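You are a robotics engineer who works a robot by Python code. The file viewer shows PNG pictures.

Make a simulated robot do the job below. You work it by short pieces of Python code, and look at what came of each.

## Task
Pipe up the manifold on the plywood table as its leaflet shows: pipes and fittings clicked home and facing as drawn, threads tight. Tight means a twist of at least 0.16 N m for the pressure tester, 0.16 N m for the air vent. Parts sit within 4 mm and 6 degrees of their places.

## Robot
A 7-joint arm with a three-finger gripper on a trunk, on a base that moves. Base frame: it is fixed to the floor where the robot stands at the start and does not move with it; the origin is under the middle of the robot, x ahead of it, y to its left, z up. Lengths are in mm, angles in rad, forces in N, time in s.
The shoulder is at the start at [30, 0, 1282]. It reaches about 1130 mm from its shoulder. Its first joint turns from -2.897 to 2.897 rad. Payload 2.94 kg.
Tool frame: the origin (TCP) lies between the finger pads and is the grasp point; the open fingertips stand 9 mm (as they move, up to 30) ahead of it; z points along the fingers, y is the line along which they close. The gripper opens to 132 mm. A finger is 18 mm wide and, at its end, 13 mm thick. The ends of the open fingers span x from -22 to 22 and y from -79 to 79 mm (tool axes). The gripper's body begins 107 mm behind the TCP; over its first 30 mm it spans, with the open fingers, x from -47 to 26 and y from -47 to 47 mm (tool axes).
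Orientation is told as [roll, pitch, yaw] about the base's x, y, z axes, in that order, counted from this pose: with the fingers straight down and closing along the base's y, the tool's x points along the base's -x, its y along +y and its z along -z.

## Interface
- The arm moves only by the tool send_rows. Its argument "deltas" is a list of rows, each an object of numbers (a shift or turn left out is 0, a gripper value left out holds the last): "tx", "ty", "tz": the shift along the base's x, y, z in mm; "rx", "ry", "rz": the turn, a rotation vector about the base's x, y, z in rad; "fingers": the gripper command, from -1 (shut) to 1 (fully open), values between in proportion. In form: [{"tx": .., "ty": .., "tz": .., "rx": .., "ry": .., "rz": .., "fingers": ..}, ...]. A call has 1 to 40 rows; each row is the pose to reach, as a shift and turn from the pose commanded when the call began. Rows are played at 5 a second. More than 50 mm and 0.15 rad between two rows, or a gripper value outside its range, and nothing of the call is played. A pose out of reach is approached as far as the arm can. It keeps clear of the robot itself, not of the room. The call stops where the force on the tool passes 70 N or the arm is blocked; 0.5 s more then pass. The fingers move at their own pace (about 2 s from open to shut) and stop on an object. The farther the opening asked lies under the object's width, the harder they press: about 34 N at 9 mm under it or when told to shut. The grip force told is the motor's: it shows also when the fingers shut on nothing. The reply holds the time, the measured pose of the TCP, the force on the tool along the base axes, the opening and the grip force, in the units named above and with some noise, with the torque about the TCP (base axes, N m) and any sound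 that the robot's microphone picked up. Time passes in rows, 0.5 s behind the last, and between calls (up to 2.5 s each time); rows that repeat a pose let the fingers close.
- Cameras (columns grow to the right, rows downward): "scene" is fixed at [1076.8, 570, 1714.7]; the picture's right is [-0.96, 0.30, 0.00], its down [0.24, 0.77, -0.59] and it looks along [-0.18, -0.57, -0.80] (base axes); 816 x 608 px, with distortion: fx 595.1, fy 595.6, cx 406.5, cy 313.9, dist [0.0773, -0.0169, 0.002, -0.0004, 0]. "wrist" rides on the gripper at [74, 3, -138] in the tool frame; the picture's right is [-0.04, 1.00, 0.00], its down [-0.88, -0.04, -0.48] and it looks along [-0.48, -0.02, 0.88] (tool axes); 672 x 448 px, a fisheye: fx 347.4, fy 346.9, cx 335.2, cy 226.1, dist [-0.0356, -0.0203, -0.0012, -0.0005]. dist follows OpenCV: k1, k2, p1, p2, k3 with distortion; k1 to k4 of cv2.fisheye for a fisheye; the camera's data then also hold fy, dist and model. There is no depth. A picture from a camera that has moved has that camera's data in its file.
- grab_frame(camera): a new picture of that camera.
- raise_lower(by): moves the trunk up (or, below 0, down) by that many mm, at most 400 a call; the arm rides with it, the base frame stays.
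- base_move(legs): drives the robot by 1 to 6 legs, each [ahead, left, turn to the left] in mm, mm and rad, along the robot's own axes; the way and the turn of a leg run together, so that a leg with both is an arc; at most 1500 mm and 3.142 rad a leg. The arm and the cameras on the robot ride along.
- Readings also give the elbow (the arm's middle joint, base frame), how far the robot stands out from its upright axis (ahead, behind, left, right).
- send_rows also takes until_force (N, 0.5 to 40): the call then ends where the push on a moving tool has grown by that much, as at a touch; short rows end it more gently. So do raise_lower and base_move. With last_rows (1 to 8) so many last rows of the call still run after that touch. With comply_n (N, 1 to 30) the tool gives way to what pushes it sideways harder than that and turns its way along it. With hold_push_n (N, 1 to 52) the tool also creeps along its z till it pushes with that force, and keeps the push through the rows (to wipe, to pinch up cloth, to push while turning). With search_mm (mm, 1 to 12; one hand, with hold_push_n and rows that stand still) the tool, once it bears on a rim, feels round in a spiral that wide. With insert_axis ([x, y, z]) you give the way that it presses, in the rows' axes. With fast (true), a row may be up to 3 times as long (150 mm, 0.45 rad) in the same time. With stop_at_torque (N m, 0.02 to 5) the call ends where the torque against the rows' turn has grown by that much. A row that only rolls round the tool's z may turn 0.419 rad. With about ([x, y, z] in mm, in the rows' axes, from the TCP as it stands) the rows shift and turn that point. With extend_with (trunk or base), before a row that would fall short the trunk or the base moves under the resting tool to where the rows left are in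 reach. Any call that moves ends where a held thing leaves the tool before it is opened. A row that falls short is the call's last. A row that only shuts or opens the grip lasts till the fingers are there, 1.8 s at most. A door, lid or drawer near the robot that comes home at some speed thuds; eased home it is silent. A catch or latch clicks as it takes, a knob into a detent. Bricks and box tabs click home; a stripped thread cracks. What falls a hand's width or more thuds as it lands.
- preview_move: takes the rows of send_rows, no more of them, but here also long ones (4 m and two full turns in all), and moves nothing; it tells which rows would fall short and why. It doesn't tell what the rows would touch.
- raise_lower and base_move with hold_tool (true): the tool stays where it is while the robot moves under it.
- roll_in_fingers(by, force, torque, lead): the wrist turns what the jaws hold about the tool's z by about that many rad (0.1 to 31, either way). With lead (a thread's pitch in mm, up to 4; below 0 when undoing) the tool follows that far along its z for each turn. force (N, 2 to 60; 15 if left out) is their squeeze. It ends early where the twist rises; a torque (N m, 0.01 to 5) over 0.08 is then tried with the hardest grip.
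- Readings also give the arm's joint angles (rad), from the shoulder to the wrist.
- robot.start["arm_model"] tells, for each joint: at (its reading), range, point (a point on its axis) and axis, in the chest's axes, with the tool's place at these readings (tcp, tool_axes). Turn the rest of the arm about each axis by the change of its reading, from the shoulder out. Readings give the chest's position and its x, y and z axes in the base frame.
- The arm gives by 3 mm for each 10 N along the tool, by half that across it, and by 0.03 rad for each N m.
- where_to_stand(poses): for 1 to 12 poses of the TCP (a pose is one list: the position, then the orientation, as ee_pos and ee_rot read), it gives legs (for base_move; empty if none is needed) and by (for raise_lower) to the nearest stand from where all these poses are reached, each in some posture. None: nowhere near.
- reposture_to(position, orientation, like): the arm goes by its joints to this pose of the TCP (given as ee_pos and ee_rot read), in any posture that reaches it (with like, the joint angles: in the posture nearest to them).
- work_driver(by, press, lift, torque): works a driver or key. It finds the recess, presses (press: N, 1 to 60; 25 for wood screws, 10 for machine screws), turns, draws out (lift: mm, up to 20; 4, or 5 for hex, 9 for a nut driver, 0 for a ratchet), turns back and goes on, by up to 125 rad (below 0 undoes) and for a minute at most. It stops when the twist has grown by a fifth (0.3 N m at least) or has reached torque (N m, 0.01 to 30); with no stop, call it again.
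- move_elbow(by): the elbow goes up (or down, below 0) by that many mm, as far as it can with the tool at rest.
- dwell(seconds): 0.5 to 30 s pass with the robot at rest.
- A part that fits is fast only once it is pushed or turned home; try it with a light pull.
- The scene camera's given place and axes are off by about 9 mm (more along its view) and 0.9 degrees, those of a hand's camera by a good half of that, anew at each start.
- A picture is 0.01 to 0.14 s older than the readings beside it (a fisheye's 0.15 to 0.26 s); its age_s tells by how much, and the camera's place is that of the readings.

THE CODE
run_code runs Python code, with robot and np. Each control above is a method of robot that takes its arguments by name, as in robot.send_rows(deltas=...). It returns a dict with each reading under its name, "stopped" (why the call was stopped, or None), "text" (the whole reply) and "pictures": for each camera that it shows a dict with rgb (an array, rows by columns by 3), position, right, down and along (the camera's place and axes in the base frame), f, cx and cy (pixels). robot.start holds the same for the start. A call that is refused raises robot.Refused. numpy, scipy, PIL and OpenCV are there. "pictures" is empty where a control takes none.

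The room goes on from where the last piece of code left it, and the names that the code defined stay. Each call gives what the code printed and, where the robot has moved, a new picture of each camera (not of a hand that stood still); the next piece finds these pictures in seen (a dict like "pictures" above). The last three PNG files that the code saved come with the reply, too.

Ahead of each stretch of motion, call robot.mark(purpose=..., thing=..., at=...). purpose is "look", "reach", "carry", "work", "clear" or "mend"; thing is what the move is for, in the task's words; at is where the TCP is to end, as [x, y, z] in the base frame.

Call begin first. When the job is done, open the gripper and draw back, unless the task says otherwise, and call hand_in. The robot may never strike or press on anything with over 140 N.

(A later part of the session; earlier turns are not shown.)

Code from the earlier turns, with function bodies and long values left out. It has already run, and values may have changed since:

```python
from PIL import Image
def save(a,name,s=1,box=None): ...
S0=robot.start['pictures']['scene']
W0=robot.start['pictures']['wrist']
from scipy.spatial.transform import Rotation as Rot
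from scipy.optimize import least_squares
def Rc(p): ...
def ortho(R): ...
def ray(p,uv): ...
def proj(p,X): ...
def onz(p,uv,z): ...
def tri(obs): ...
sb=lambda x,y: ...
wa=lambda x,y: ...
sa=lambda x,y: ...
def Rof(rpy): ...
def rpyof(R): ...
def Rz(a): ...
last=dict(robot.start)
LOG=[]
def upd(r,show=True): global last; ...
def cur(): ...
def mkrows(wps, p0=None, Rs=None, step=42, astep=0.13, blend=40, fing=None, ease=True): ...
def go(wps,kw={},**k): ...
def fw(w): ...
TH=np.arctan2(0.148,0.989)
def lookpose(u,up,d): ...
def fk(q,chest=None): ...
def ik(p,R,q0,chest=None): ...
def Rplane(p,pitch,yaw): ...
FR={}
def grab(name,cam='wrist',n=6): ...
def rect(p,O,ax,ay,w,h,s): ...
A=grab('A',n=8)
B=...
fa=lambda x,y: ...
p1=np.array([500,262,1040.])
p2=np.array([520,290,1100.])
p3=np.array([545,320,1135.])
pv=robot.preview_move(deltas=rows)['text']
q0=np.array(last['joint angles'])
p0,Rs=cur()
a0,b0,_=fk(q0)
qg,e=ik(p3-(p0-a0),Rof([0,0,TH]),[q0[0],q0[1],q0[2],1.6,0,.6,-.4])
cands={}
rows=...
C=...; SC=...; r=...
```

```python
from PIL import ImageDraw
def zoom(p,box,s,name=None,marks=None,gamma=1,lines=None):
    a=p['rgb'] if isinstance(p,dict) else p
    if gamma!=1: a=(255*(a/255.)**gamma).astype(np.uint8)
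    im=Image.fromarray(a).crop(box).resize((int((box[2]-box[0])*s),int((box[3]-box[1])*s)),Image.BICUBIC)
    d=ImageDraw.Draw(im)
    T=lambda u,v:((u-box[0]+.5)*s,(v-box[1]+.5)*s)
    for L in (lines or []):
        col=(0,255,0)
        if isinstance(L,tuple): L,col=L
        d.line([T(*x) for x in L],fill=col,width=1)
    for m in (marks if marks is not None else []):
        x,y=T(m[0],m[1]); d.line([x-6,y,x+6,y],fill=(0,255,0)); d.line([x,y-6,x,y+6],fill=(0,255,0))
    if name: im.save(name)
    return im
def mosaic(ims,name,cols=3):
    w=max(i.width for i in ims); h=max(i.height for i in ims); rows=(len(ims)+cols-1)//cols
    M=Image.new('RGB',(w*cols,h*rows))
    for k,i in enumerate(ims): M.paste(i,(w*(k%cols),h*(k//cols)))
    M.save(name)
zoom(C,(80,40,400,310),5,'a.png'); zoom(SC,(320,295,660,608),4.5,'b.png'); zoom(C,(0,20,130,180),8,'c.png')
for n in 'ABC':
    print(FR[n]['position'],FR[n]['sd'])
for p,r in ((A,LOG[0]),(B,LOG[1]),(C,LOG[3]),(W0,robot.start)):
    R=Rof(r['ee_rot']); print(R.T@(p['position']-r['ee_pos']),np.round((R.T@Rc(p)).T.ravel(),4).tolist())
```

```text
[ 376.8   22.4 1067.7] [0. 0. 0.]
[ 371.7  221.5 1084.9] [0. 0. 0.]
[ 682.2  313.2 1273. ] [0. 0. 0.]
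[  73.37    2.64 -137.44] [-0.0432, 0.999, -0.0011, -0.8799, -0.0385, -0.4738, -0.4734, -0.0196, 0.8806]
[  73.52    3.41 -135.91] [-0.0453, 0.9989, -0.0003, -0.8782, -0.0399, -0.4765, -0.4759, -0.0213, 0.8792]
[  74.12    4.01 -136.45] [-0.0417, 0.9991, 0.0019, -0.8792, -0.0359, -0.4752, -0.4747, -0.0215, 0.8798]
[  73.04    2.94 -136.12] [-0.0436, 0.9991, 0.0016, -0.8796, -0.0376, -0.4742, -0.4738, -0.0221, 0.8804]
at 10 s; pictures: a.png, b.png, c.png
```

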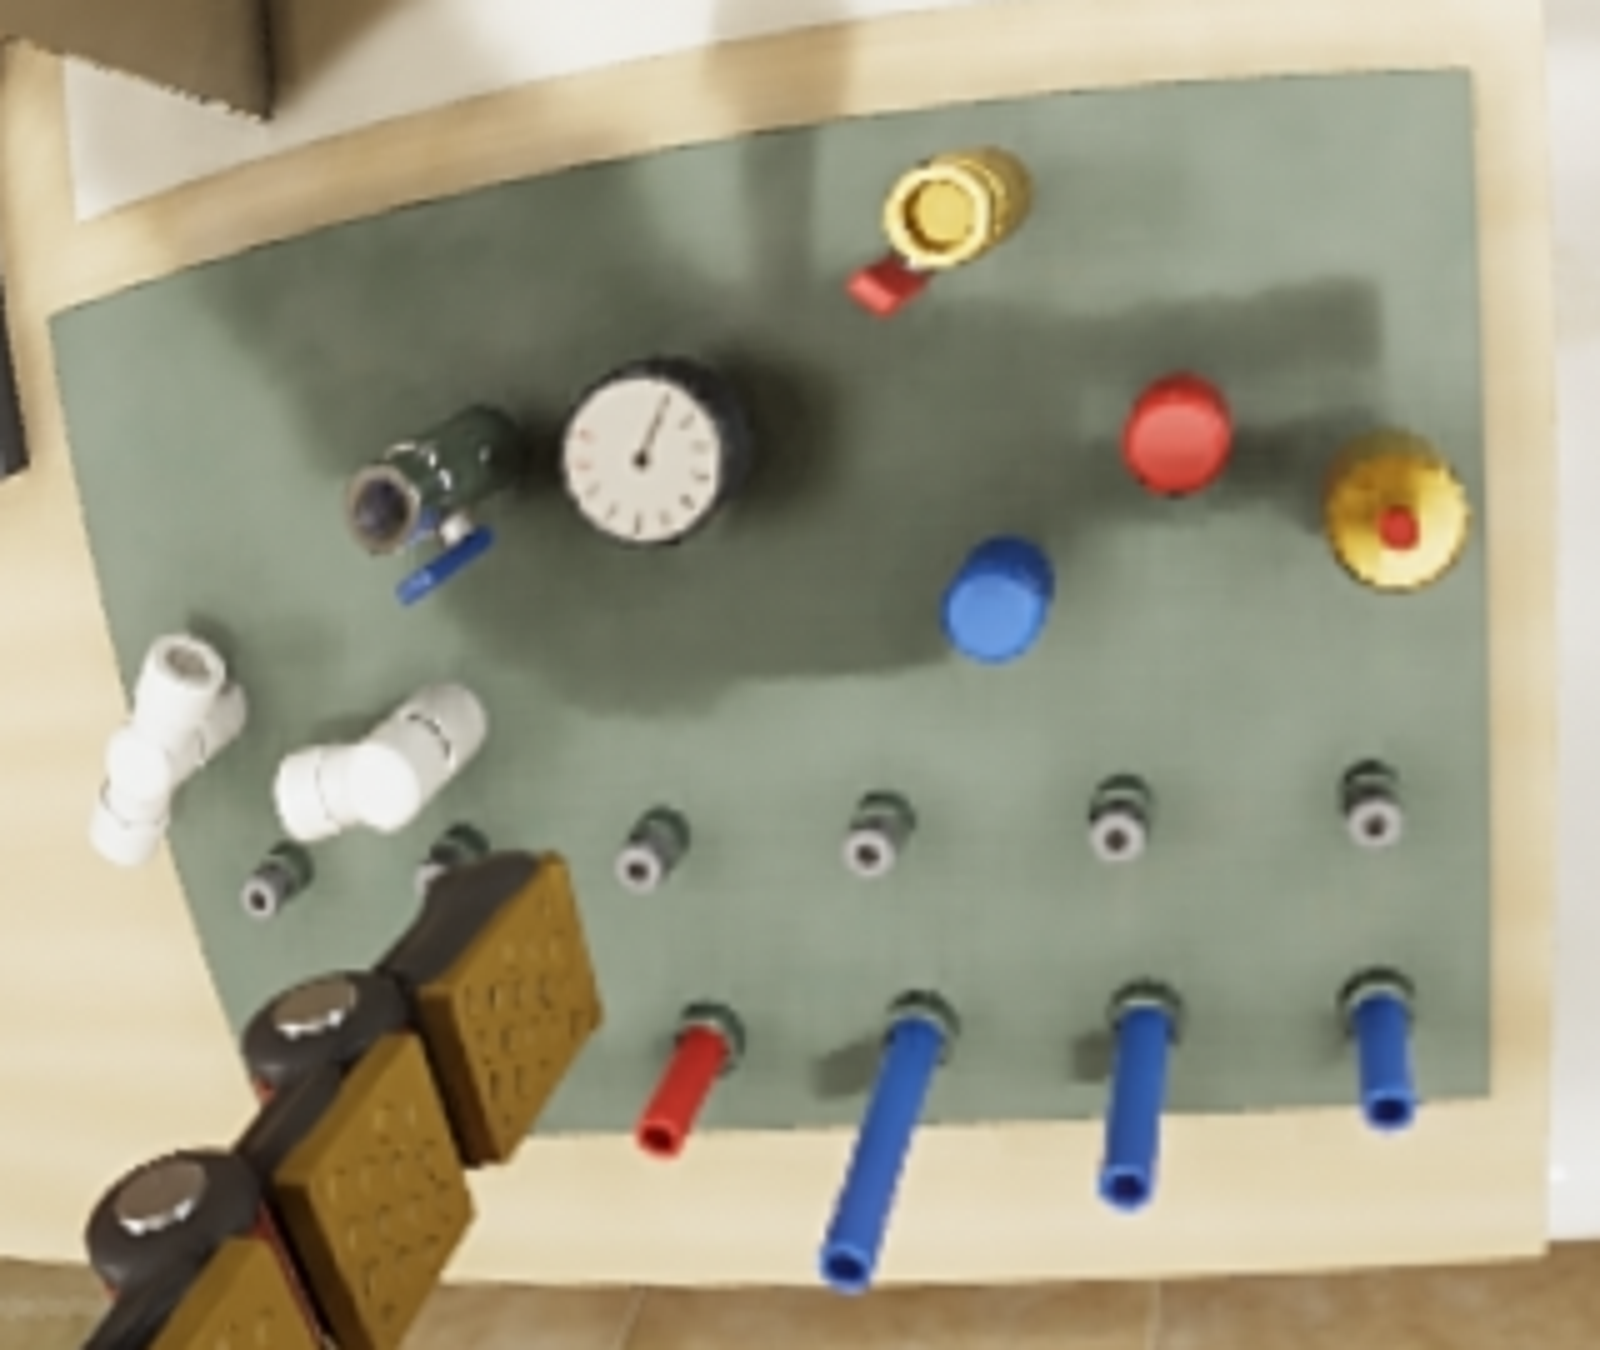

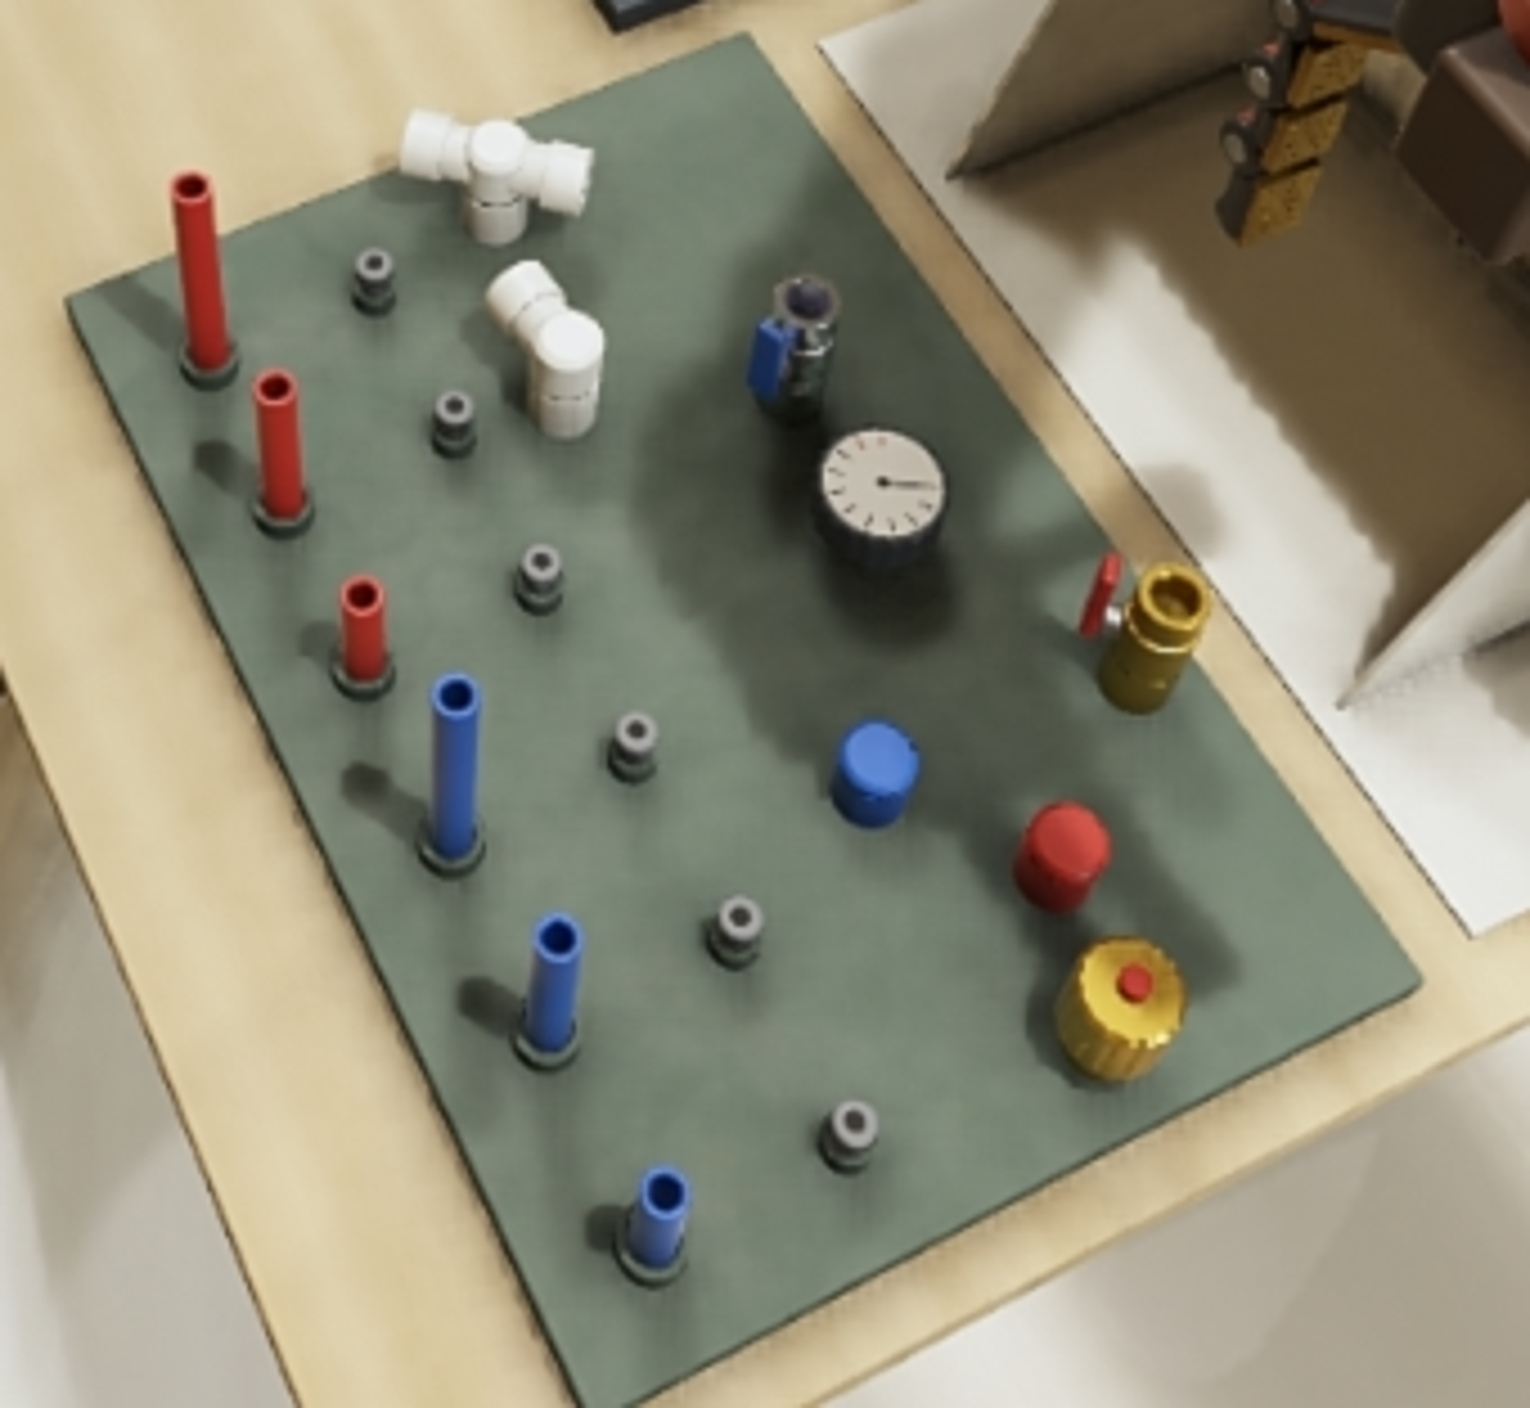

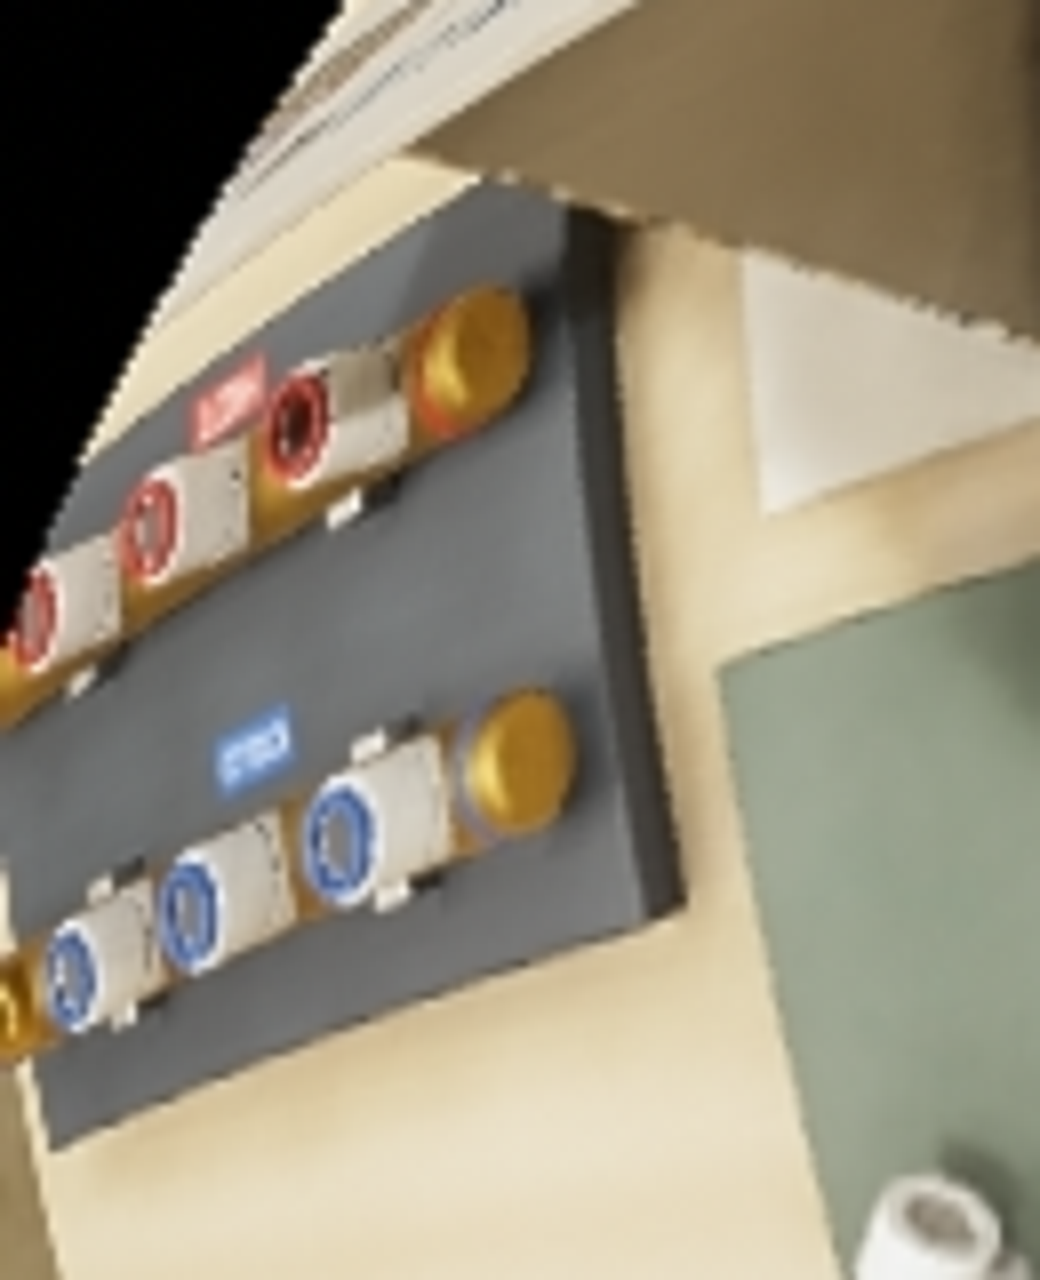

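```python
cz=lambda x,y:(80+x/5-.5,40+y/5-.5); sz=lambda x,y:(320+x/4.5-.5,295+y/4.5-.5); cz2=lambda x,y:(x/8-.5,20+y/8-.5)
FR['W0']=W0; FR['S']=SC
OBS=[]
def add(view,f,d,w=1):
    for k,v in d.items(): OBS.append((view,k,np.array(f(*v),float),w))
add('C',cz,dict(vent=(1399,530),gauge=(642,459),capb=(993,615),capr=(1178,440),vred=(938,215),vblue=(383,508),i1=(258,900),i3=(637,870),i4=(868,855),i5=(1116,838),i6=(1375,825),redS=(661,1136),blueL=(847,1267),blueM=(1126,1186),blueS=(1389,1109),matNL=(1470,69),matNR=(50,320),stR=(79,221),elbow=(380,785),tee=(133,763)))
add('C',lambda x,y:(x/2.5-.5,y/2.5-.5),dict(stL=(918,84),tblFR=(118,720)),.6)
add('S',sz,dict(vent=(1135,982),gauge=(883,482),capb=(879,755),capr=(1069,838),vred=(1176,597),vblue=(807,300),i1=(375,263),i2=(454,405),i3=(541,561),i4=(636,730),i5=(740,916),i6=(855,1121),redL=(191,187),redM=(274,387),redS=(362,595),blueL=(455,694),blueM=(558,937),blueS=(664,1191),matNL=(1422,981),matNR=(748,32),matFR=(66,299),stR=(818,46),stL=(1472,937),elbow=(571,338),tee=(499,143)))
add('C',cz2,dict(h3=(297,425),h2=(150,527),h1=(35,615),c3=(340,843),c2=(189,913),c1=(70,976),plFL=(642,920),plFR=(50,1150)))
add('S',sb,dict(h1=(588,232),h2=(684,354),h3=(787,484),c1=(352,312),c2=(444,437),c3=(541,573),hs=(484,113),cs=(252,188),plFL=(462,825),plFR=(86,260),plNR=(524,121)))
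add('S',lambda x,y:(x,y),dict(tblFR=(238.5,244.5),tblNR=(499.5,161),topR=(545,192.7),topL=(747,408)),.5)
add('W0',wa,dict(h1=(361,609),h2=(503,582),h3=(641,553),c1=(379,723),c2=(505,701),c3=(627,675),hs=(195,623),cs=(231,735),tblFR=(216,927),matFR=(655,825),matNR=(703,548),plNR=(90,490)))
add('A',fa,dict(h3=(1307,583),h2=(1412,578),h1=(1492,577),c1=(1408,490),hs=(1565,577),cs=(1482,497),topR=(1208,85),topL=(101,187)),.7)
add('B',lambda x,y:(x,y),dict(topL=(459,389)),.5)
# nominal mount (camera axes in the tool frame)
RM=ortho(np.array([[-0.0435,0.999,0.0005],[-0.8792,-0.038,-0.4749],[-0.4745,-0.0211,0.88]]).T); TM=np.array([73.6,3.2,-136.6])
def toolpose(p):
    R=ortho(Rc(p))@RM.T; return p['position']-R@TM,R
def adj(p,dp,dr):
    q=dict(p); R=ortho(Rc(p)); q['position']=p['position']+R@dp; R=R@Rot.from_rotvec(dr).as_matrix()
    q['right'],q['down'],q['along']=R.T; return q
for nm,uv in (('thumb a',cz(553,853)),('thumb b',cz(603,1020))): print(nm,uv)
tp,tR=toolpose(C)
for X in ([9,-66,9],[-9,-66,9],[22,66,9],[4,66,9],[-4,66,9],[-22,66,9]): print(X,proj(C,tp+tR@X))
print('thumb in scene',proj(SC,tp+tR@[0,-66,9]),sz(1270,235))
zoom(C,(460,160,560,300),9,'a.png',marks=[proj(C,tp+tR@X) for X in ([22,66,9],[4,66,9],[-4,66,9],[-22,66,9])])
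zoom(C,(120,190,220,320),9,'b.png',marks=[proj(C,tp+tR@X) for X in ([9,-66,9],[-9,-66,9])])
```

```text
thumb a (190.1, 210.1)
thumb b (200.1, 243.5)
[9, -66, 9] [199.98 206.28]
[-9, -66, 9] [207.39 238.  ]
[22, 66, 9] [474.05 170.32]
[4, 66, 9] [469.97 204.95]
[-4, 66, 9] [467.96 219.46]
[-22, 66, 9] [463.18 249.98]
thumb in scene [580.84 342.18] (601.7222222222222, 346.72222222222223)
at 10 s; pictures: a.png, b.png
```

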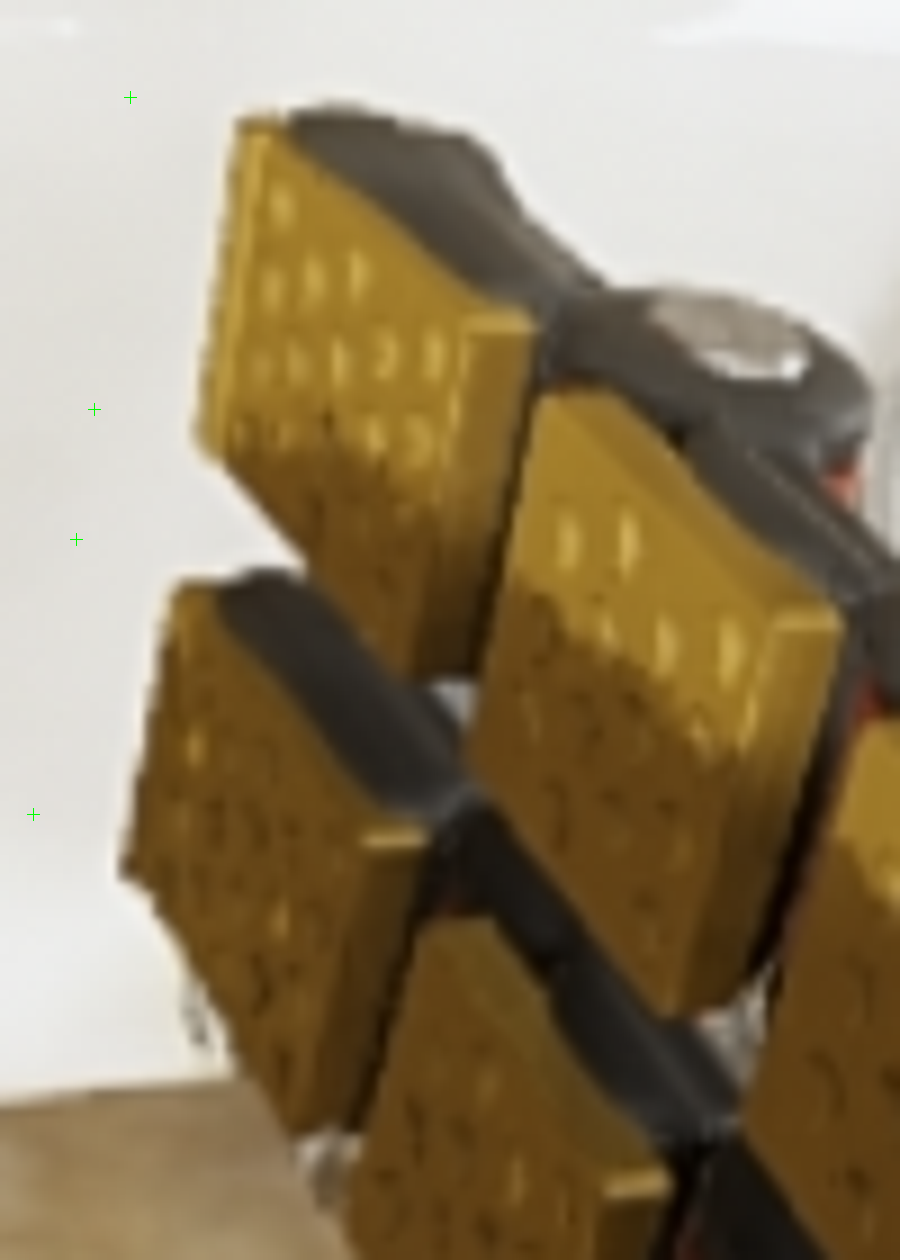

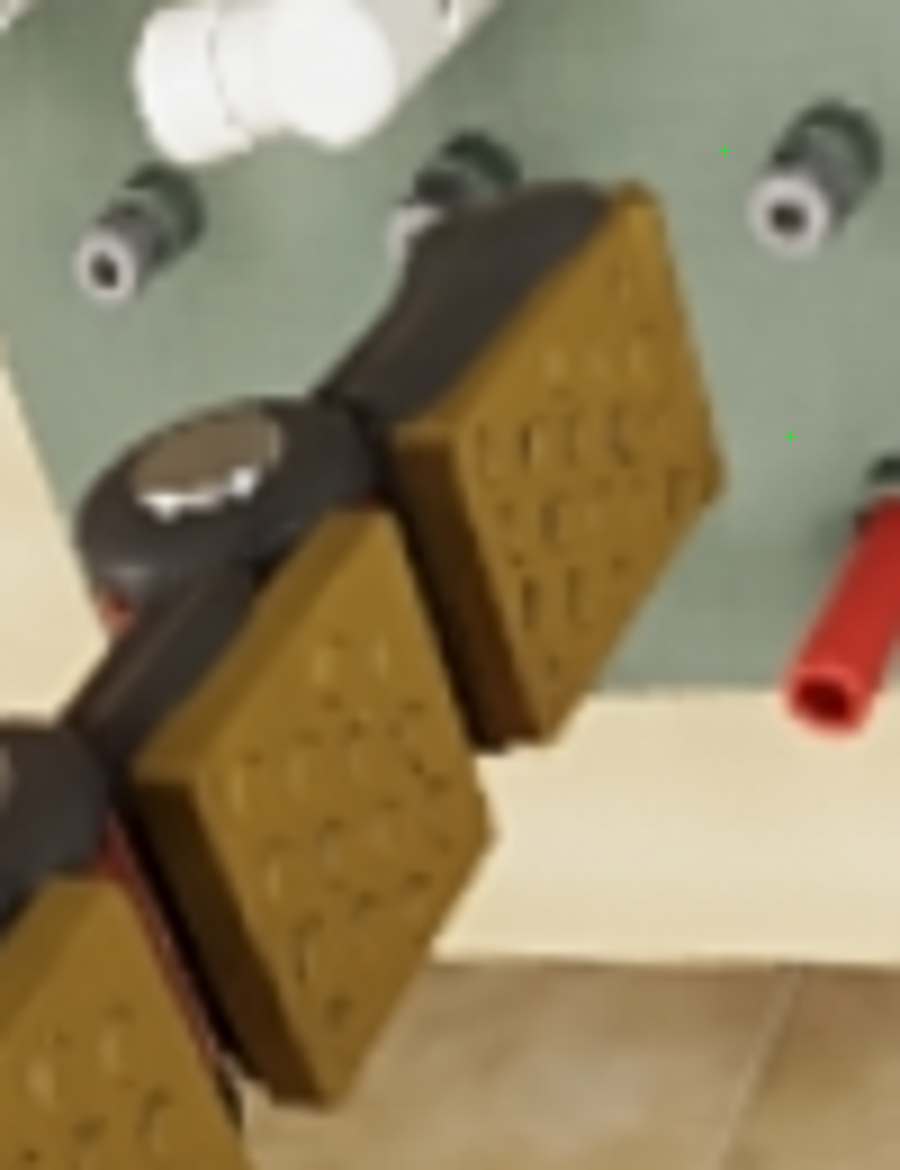

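```python
mosaic([zoom(S0,(580,0,680,110),7),zoom(SC,(575,280,645,360),9),zoom(SC,(655,380,755,480),7)],'a.png',3)
zoom(SC,(380,160,560,310),8,'b.png')
zoom(W0,(280,250,500,400),7,'c.png')
```

```text
at 10 s; pictures: b.png, c.png
```

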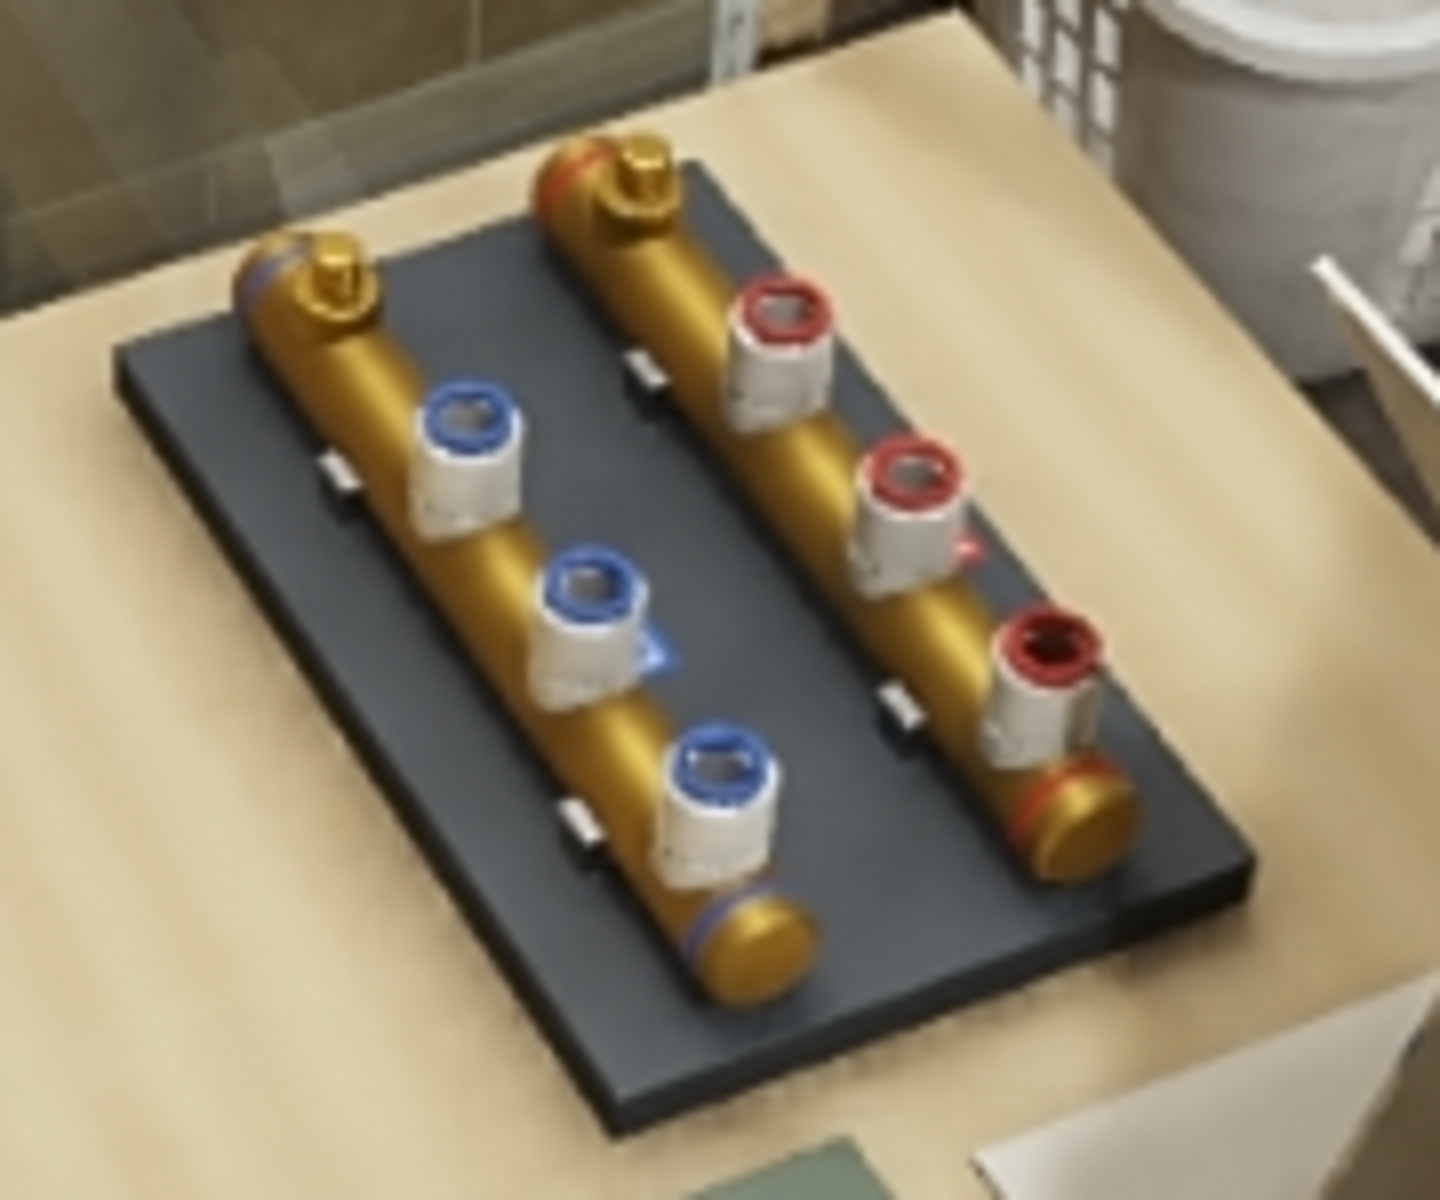

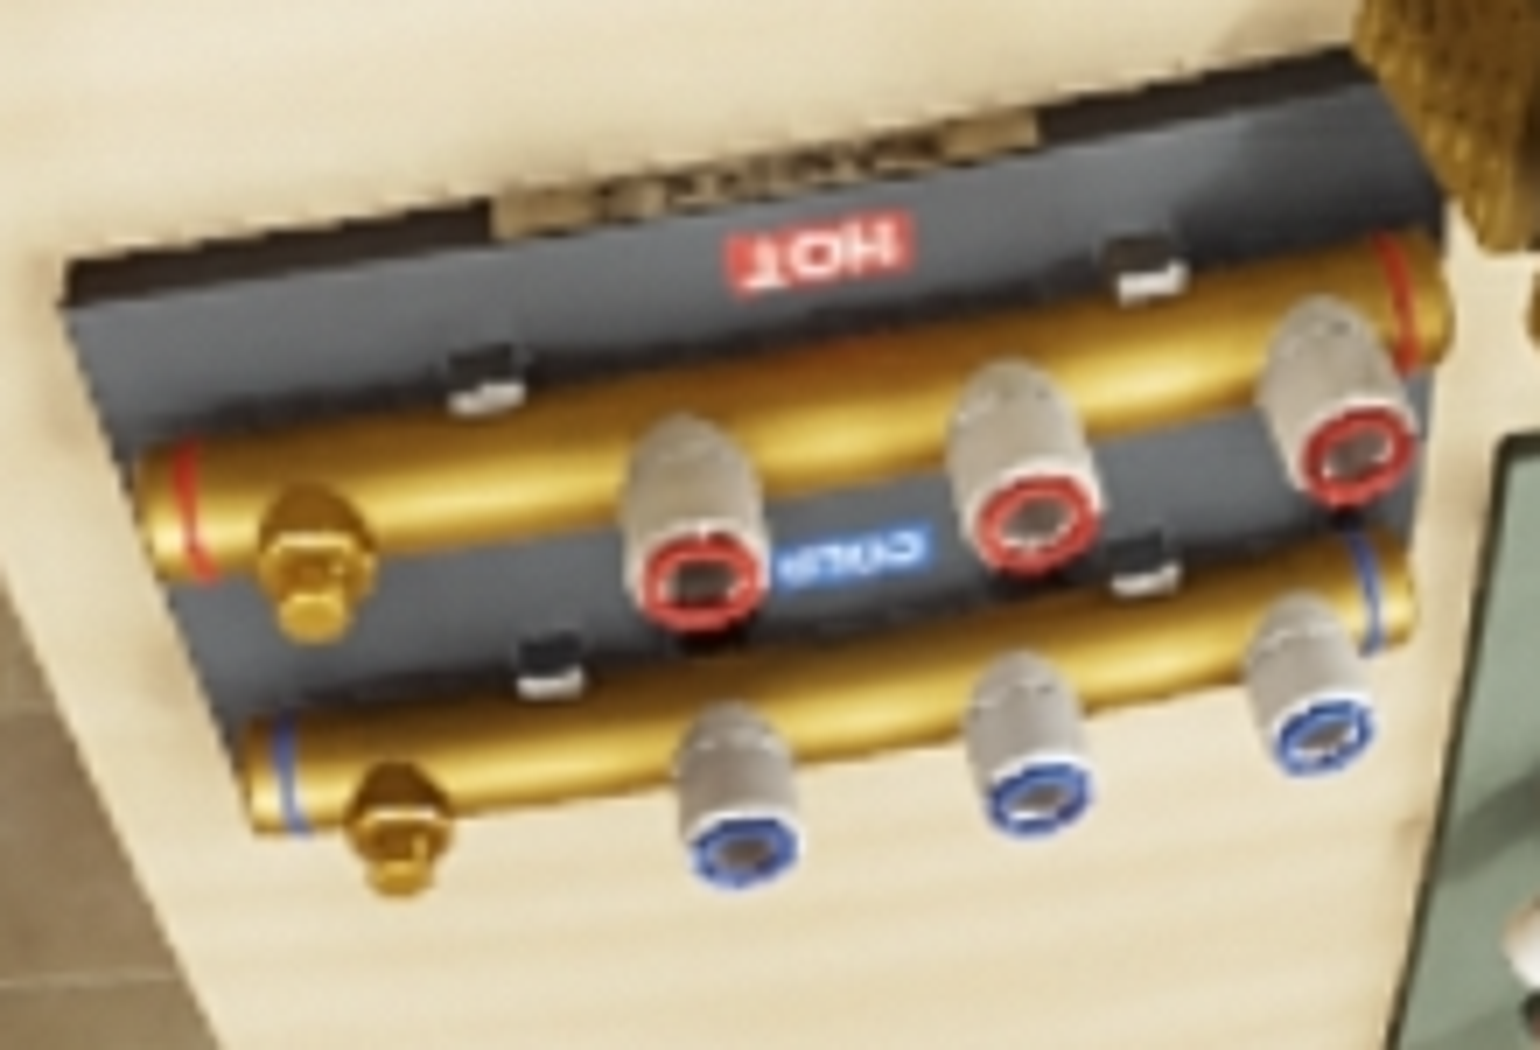

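View /workdir/runs/start0/a.png

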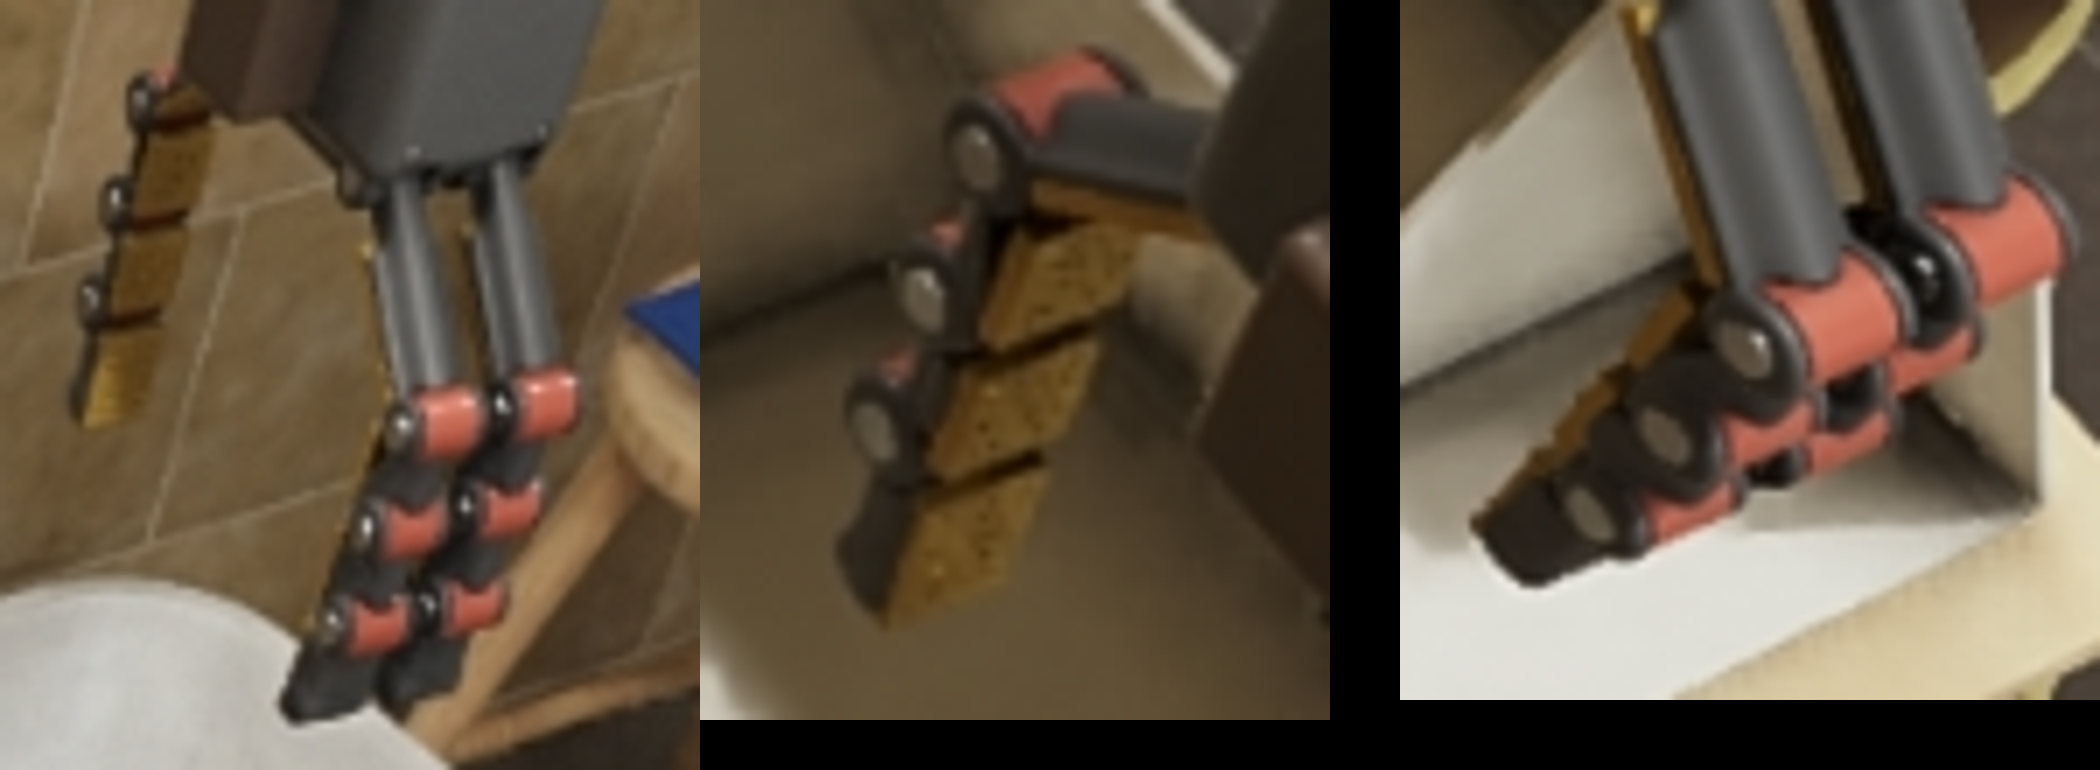

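```python
def zf(box,s,ox=0,oy=0): return lambda x,y:(box[0]+(x-ox)/s-.5,box[1]+(y-oy)/s-.5)
OBS=[o for o in OBS if not (o[0] in('S','W0') and o[1] in ('h1','h2','h3','c1','c2','c3','hs','cs','plFL','plFR','plNR'))]
add('S',zf((380,160),8),dict(h1=(784,310),h2=(913,472),h3=(1050,646),c1=(469,416),c2=(593,584),c3=(722,765),hs=(647,148),cs=(337,249),plFL=(616,1102),plFR=(114,348),plNR=(697,160),plNL=(1256,857)))
add('W0',zf((280,250),7),dict(h1=(702,584),h2=(1036,524),h3=(1358,456),c1=(745,851),c2=(1039,799),c3=(1324,738),hs=(313,619),cs=(398,877),plNR=(62,308)))
# fingertip observations: (camera view, tool pose view, tool x, tool y, uv)
FOBS=[('S','W0',-9,-66,zf((580,0),7)(84,428)),('S','W0',9,-66,zf((580,0),7)(138,417)),('S','W0',-22,66,zf((580,0),7)(283,700)),
('S','C',-9,-66,zf((575,280),9,700)(888,630)),('S','C',9,-66,zf((575,280),9,700)(1010,578)),('S','C',-22,66,zf((655,380),7,1400)(1472,522)),
('C','C',9,-66,zf((120,190),9)(650,188)),('C','C',-9,-66,zf((120,190),9)(724,488)),
('C','C',22,66,zf((460,160),9)(238,120)),('C','C',4,66,zf((460,160),9)(198,445)),('C','C',-4,66,zf((460,160),9)(172,582)),('C','C',-22,66,zf((460,160),9)(120,873))]
PT={}; CAL=dict(s=np.zeros(6),w=np.zeros(6),tip=np.array([8.,0]),v={})
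OLD={'W0','A','B'}
def camof(name,cal=None):
    cal=cal or CAL; p=FR[name]
    if p['model']!='fisheye': return adj(p,cal['s'][:3],cal['s'][3:])
    tp,tR=toolof(name,cal); return mount(p,tp,tR,cal)
def mount(p,tp,tR,cal=None):
    cal=cal or CAL
    q=dict(p); q['position']=tp+tR@(TM+cal['w'][:3]); R=tR@RM@Rot.from_rotvec(cal['w'][3:]).as_matrix()
    q['right'],q['down'],q['along']=R.T; return q
TP={}
def toolof(name,cal=None):
    cal=cal or CAL
    if name not in TP or TP[name][2] is not FR[name]: TP[name]=toolpose(FR[name])+(FR[name],)
    tp,tR,_=TP[name]; e=cal['v'].get(name,np.zeros(6))
    return tp+e[:3],Rot.from_rotvec(e[3:]).as_matrix()@tR
GROUPS=[['h1','h2','h3','c1','c2','c3'],['hs','cs'],['i1','i2','i3','i4','i5','i6'],['redL','blueL'],['redM','blueM'],['redS','blueS'],['capb','capr'],['vred','vblue'],['matNL','matNR','matFR'],['plFL','plFR','plNR','plNL'],['stL','stR'],['topL','topR']]
def BA(verbose=True,sv=1.0,sr=0.002):
    names=sorted({o[1] for o in OBS}); views=sorted({o[0] for o in OBS if FR[o[0]]['model']=='fisheye'}|{f[1] for f in FOBS})
    for n in names:
        if n not in PT:
            ob=[(camof(o[0]),o[2]) for o in OBS if o[1]==n]
            PT[n]=tri(ob)[0] if len(ob)>1 else onz(*ob[0],850)
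    ix={n:i for i,n in enumerate(names)}; nv=len(views)
    byv={}
    for o in OBS: byv.setdefault(o[0],[]).append(o)
    byv={v:(np.array([ix[o[1]] for o in os_]),np.array([o[2] for o in os_]),np.array([o[3] for o in os_])) for v,os_ in byv.items()}
    def unpack(x):
        return dict(s=x[:6],w=x[6:12],tip=x[12:14],v={v:x[14+6*i:20+6*i] for i,v in enumerate(views)}),x[14+6*nv:].reshape(-1,3)
    def f(x):
        cal,X=unpack(x); r=[]; cams={v:camof(v,cal) for v in set(byv)|{f[0] for f in FOBS}}
        for v,(i,uv,w) in byv.items(): r.append(((proj(cams[v],X[i])-uv)*w[:,None]).ravel()/.4)
        for cv_,tv,x_,y_,uv in FOBS:
            tp,tR=toolof(tv,cal); r.append((proj(cams[cv_],tp+tR@[x_,y_+np.sign(y_)*cal['tip'][1],cal['tip'][0]])-uv)/1.0)
        r+=[cal['s'][:3]/8,cal['s'][3:]/.012,cal['w'][:3]/4,cal['w'][3:]/.007,[(cal['tip'][0]-8.5)/1.5,cal['tip'][1]/1.]]
        for v in views: r+=[cal['v'][v][:3]/(3 if v in OLD else sv),cal['v'][v][3:]/(0.004 if v in OLD else sr)]
        for g in GROUPS:
            g=[ix[n] for n in g if n in ix]
            if len(g)>1: r.append((X[g,2]-X[g,2].mean())/.15)
        r.append((X[:,2]-860)/500)
        return np.concatenate(r)
    x0=np.r_[CAL['s'],CAL['w'],CAL['tip'],np.concatenate([CAL['v'].get(v,np.zeros(6)) for v in views]),np.concatenate([PT[n] for n in names])]
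    s=least_squares(f,x0,loss='soft_l1',f_scale=2,x_scale='jac',max_nfev=30); cal,X=unpack(s.x); CAL.update(cal)
    for n in names: PT[n]=X[ix[n]]
    sd=np.sqrt(np.diag(np.linalg.pinv(s.jac.T@s.jac)))
    print('cost',s.cost,'scene',cal['s'][:3],cal['s'][3:]*57.3,'wrist',cal['w'][:3],cal['w'][3:]*57.3,'sd',sd[6:9],sd[9:12]*57.3,'tip',cal['tip'])
    if verbose:
        for v in views: print(v,cal['v'][v][:3],cal['v'][v][3:]*57.3)
        for n in names: print(n,PT[n].round(1),sd[14+6*nv+3*ix[n]:][:3].round(1),[(o[0],(proj(camof(o[0]),PT[n])-o[2]).round(1).tolist()) for o in OBS if o[1]==n and np.abs(proj(camof(o[0]),PT[n])-o[2]).max()>.7])
        for cv_,tv,x_,y_,uv in FOBS:
            tp,tR=toolof(tv); print(cv_,tv,x_,y_,proj(camof(cv_),tp+tR@[x_,y_+np.sign(y_)*cal['tip'][1],cal['tip'][0]])-uv)
BA()
```

```text
cost 839.2862276460106 scene [-4.54 -2.77  2.6 ] [ 0.27 -0.23 -0.73] wrist [-1.17  1.13  0.58] [ 0.04  0.1  -0.03] sd [0.95 1.03 2.92] [0.21 0.19 0.14] tip [1.96 3.97]
A [-1.5   5.98 -1.01] [-0.07 -0.08  0.26]
B [-3.22  5.25  0.73] [-0.04 -0.02  0.1 ]
C [-3.17  7.18  1.57] [ 0.15  0.21 -0.13]
W0 [-5.02  6.62 -0.45] [-0.07 -0.02  0.35]
blueL [955.7 228.6 870.3] [ 11.4  25.8 126.8] [('C', [-0.6, -35.0]), ('S', [-0.7, 11.3])]
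blueM [945.6 307.2 859.6] [ 6.9  6.4 76.1] [('C', [-0.7, -24.0]), ('S', [-0.5, 9.2])]
blueS [938.4 380.8 881.8] [3.2 3.4 3.9] []
c1 [ 768.2 -253.6  883.3] [2.8 3.8 3.5] [('A', [0.3, 1.1])]
c2 [ 758.6 -190.1  883.4] [2.7 3.6 3.5] [('C', [0.0, -0.9])]
c3 [ 749.2 -126.   883.3] [2.6 3.4 3.5] [('C', [-0.1, -1.0])]
capb [817.2 265.6 852.2] [2.7 3.2 4.1] []
capr [768.2 309.2 852.2] [2.5 3.2 4.1] [('S', [-0.3, 0.7])]
cs [ 779.2 -327.3  879. ] [3.  4.2 3.6] [('A', [-1.0, -0.2])]
elbow [868.   95.2 875.4] [2.8 3.3 4. ] []
gauge [778.  175.1 863.1] [2.5 3.1 4.1] []
h1 [ 680.4 -267.1  883.4] [2.7 3.8 3.5] [('W0', [0.4, -0.7])]
h2 [ 670.7 -203.9  883.4] [2.6 3.6 3.5] []
h3 [ 660.6 -139.9  883.4] [2.5 3.4 3.5] [('A', [0.9, -0.2])]
hs [ 691.6 -341.   879. ] [2.8 4.1 3.6] [('S', [-0.8, -0.3])]
i1 [922.2  28.5 850.5] [3.1 3.5 4. ] [('S', [1.0, 0.0])]
i2 [912.9  95.3 849.9] [3.  3.4 4. ] []
i3 [901.4 164.  849.9] [3.  3.2 3.9] []
i4 [890.7 232.9 849.9] [2.9 3.2 4. ] []
i5 [879.7 301.6 849.9] [2.9 3.2 4. ] []
i6 [869.3 370.6 849.2] [2.9 3.3 4. ] []
matFR [1038.6  -13.2  811.5] [3.7 3.9 3.8] [('W0', [-1.9, -0.1])]
matNL [664.5 374.2 811.5] [2.8 3.3 3.8] [('C', [-0.2, -1.9]), ('S', [-0.9, 2.1])]
matNR [731.9 -63.3 811.5] [2.6 3.4 3.8] [('C', [0.9, -3.7]), ('W0', [-1.0, 0.2])]
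plFL [784.7 -61.1 849.2] [4.3 8.6 9.5] [('C', [0.2, 2.2]), ('S', [4.9, -0.5])]
plFR [ 827.9 -334.7  849.2] [ 6.  11.8  9.5] [('C', [-0.9, 2.5]), ('S', [4.5, 0.0])]
plNL [621.3 -90.6 849.2] [5.3 7.5 9.5] []
plNR [ 640.4 -387.2  849.1] [8.3 4.7 9.5] [('S', [6.9, -9.0]), ('W0', [0.2, 2.0])]
redL [985.  -12.8 870.2] [ 14.7  86.9 126.8] []
redM [976.   74.9 859.6] [ 9.8 43.7 76.1] []
redS [970.4 174.6 881.8] [3.2 3.3 3.9] []
stL [645.8 365.1 831.3] [3.7 3.7 7.8] [('C', [2.7, 3.2]), ('S', [0.3, -2.1])]
stR [708.4 -34.9 831.3] [3.4 6.4 7.8] [('C', [0.2, 2.2]), ('S', [2.6, -0.5])]
tblFR [1167.1 -353.4  803.1] [4.8 5.1 4.3] [('C', [0.2, -0.7])]
tblNR [ 577.3 -394.3  854.9] [292.6 558.2 500. ] []
tee [865.1   6.1 877.3] [3.1 4.  4.7] [('S', [1.5, -0.1])]
topL [ 598.4  352.  1072.3] [2.9 3.1 3.1] [('S', [-3.3, 0.3])]
topR [ 663.6  -61.1 1072.3] [2.8 3.1 3.1] []
vblue [782.9 118.6 901.5] [2.8 3.9 5.3] [('C', [0.1, 1.2]), ('S', [3.9, -0.6])]
vent [778.8 363.6 882.4] [2.6 3.2 4.1] []
vred [712.5 255.9 901.5] [2.4 3.2 5.3] [('C', [0.3, 1.1]), ('S', [1.5, -2.1])]
S W0 -9 -66 [-4.51 -0.28]
S W0 9 -66 [-3.74 -0.32]
S W0 -22 66 [-4.17  3.3 ]
S C -9 -66 [-8.93  0.7 ]
S C 9 -66 [-9.37  1.12]
S C -22 66 [-7.02  6.23]
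C C 9 -66 [-7.47  1.24]
C C -9 -66 [-7.36  0.35]
C C 22 66 [-0.78  1.08]
C C 4 66 [-1.16  0.77]
C C -4 66 [-0.63  0.5 ]
C C -22 66 [-0.42 -0.53]
at 10 s; pictures: none, as the robot has not moved
```

```python
_ls=least_squares
def least_squares(f,x0,**k):
    if k.get('loss')=='soft_l1':
        s=_ls(f,x0,method='lm',max_nfev=4000)
        # reweight once for outliers
        w=1/np.sqrt(np.sqrt(1+(s.fun/2.5)**2))
        return _ls(lambda x:f(x)*w,s.x,method='lm',max_nfev=3000)
    return _ls(f,x0,**k)
import time; t=time.time()
BA(); print(time.time()-t)
```

```text
cost 42.502520878917146 scene [-13.51   3.52   8.96] [ 0.62 -0.58 -0.6 ] wrist [-2.56 -0.8   9.66] [-0.31 -0.02 -0.06] sd [0.62 0.54 1.61] [0.18 0.16 0.12] tip [6.91 0.29]
A [-0.97  1.7  -1.47] [-0.06  0.02 -0.1 ]
B [-0.19  0.4   0.47] [ 0.   -0.01  0.01]
C [0.09 0.03 0.33] [ 0.01 -0.01  0.06]
W0 [-1.06 -1.62 -0.76] [ 0.05 -0.1  -0.05]
blueL [972.4 232.6 929.6] [1.7 1.3 2.2] []
blueM [961.  302.1 898.9] [1.7 1.3 2.3] []
blueS [950.1 371.8 868.8] [1.7 1.4 2.3] []
c1 [ 779.5 -266.6  874.4] [1.8 2.3 2.1] [('A', [0.2, 0.8])]
c2 [ 769.8 -202.4  874.5] [1.7 2.1 2.1] []
c3 [ 760.3 -137.6  874.5] [1.6 1.9 2.1] []
capb [827.8 255.2 839.9] [1.4 1.2 2.4] []
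capr [778.2 299.  839.9] [1.4 1.1 2.4] []
cs [ 791.3 -341.3  869.5] [2.  2.5 2.2] []
elbow [879.8  81.7 860.8] [1.6 1.6 2.5] []
gauge [788.4 162.6 847.5] [1.4 1.3 2.6] []
h1 [ 690.8 -279.7  874.4] [1.8 2.3 2.1] [('A', [-0.6, 0.8])]
h2 [ 681.1 -215.8  874.5] [1.7 2.1 2.1] []
h3 [ 671.2 -151.   874.5] [1.6 1.9 2.1] []
hs [ 702.1 -354.6  869.6] [1.9 2.5 2.2] []
i1 [935.6  12.9 835. ] [1.8 1.8 2.3] []
i2 [924.6  82.2 835. ] [1.8 1.7 2.3] []
i3 [913.6 151.7 835. ] [1.6 1.4 2.3] []
i4 [902.6 221.6 835. ] [1.6 1.3 2.3] []
i5 [891.3 291.2 835. ] [1.6 1.2 2.3] []
i6 [880.3 361.1 835. ] [1.6 1.3 2.3] []
matFR [1052.4  -23.3  805.5] [2.2 2.2 2.4] []
matNL [676.  363.6 805.5] [1.5 1.2 2.4] []
matNR [745.1 -73.6 805.5] [1.6 1.9 2.4] [('C', [0.1, -1.5]), ('W0', [0.0, 1.7])]
plFL [797.5 -92.8 816. ] [1.7 2.  2.4] []
plFR [ 842.3 -378.2  816. ] [2.2 3.1 2.4] []
plNL [ 620.8 -120.1  816. ] [1.9 2.1 2.4] []
plNR [ 665.2 -404.7  816. ] [2.1 2.7 2.4] []
redL [1005.4   24.   929.6] [1.9 2.  2.2] []
redM [994.6  93.  898.9] [1.8 1.8 2.3] []
redS [983.  163.2 868.8] [1.8 1.4 2.3] []
stL [649.2 353.1 798.8] [1.6 1.3 2.8] []
stR [716.1 -63.5 798.8] [1.6 2.2 2.8] []
tblFR [1182.7 -369.8  795.5] [3.2 3.4 2.9] [('C', [0.1, -0.8])]
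tblNR [ 596.6 -393.4  860. ] [291.2 566.  500. ] []
tee [878.  -10.9 860.4] [1.6 1.9 2.5] []
topL [ 608.6  346.4 1065.9] [1.7 1.4 1.9] []
topR [ 675.4  -70.1 1065.9] [1.8 1.7 1.9] [('S', [0.0, -1.2])]
vblue [795.2  98.6 874.8] [1.4 1.4 2.3] []
vent [788.7 353.8 866.7] [1.4 1.2 2.4] []
vred [721.  242.6 874.8] [1.3 1.1 2.3] []
S W0 -9 -66 [0.65 0.22]
S W0 9 -66 [1.44 0.19]
S W0 -22 66 [-1.03  0.95]
S C -9 -66 [-0.27  0.07]
S C 9 -66 [-0.72  0.47]
S C -22 66 [-1.35 -0.77]
C C 9 -66 [-0.18 -0.17]
C C -9 -66 [0.   0.03]
C C 22 66 [ 0.4  -0.55]
C C 4 66 [-0.19  0.16]
C C -4 66 [0.24 0.27]
C C -22 66 [ 0.2  -0.03]
7.0168843269348145
at 10 s; pictures: none, as the robot has not moved
```

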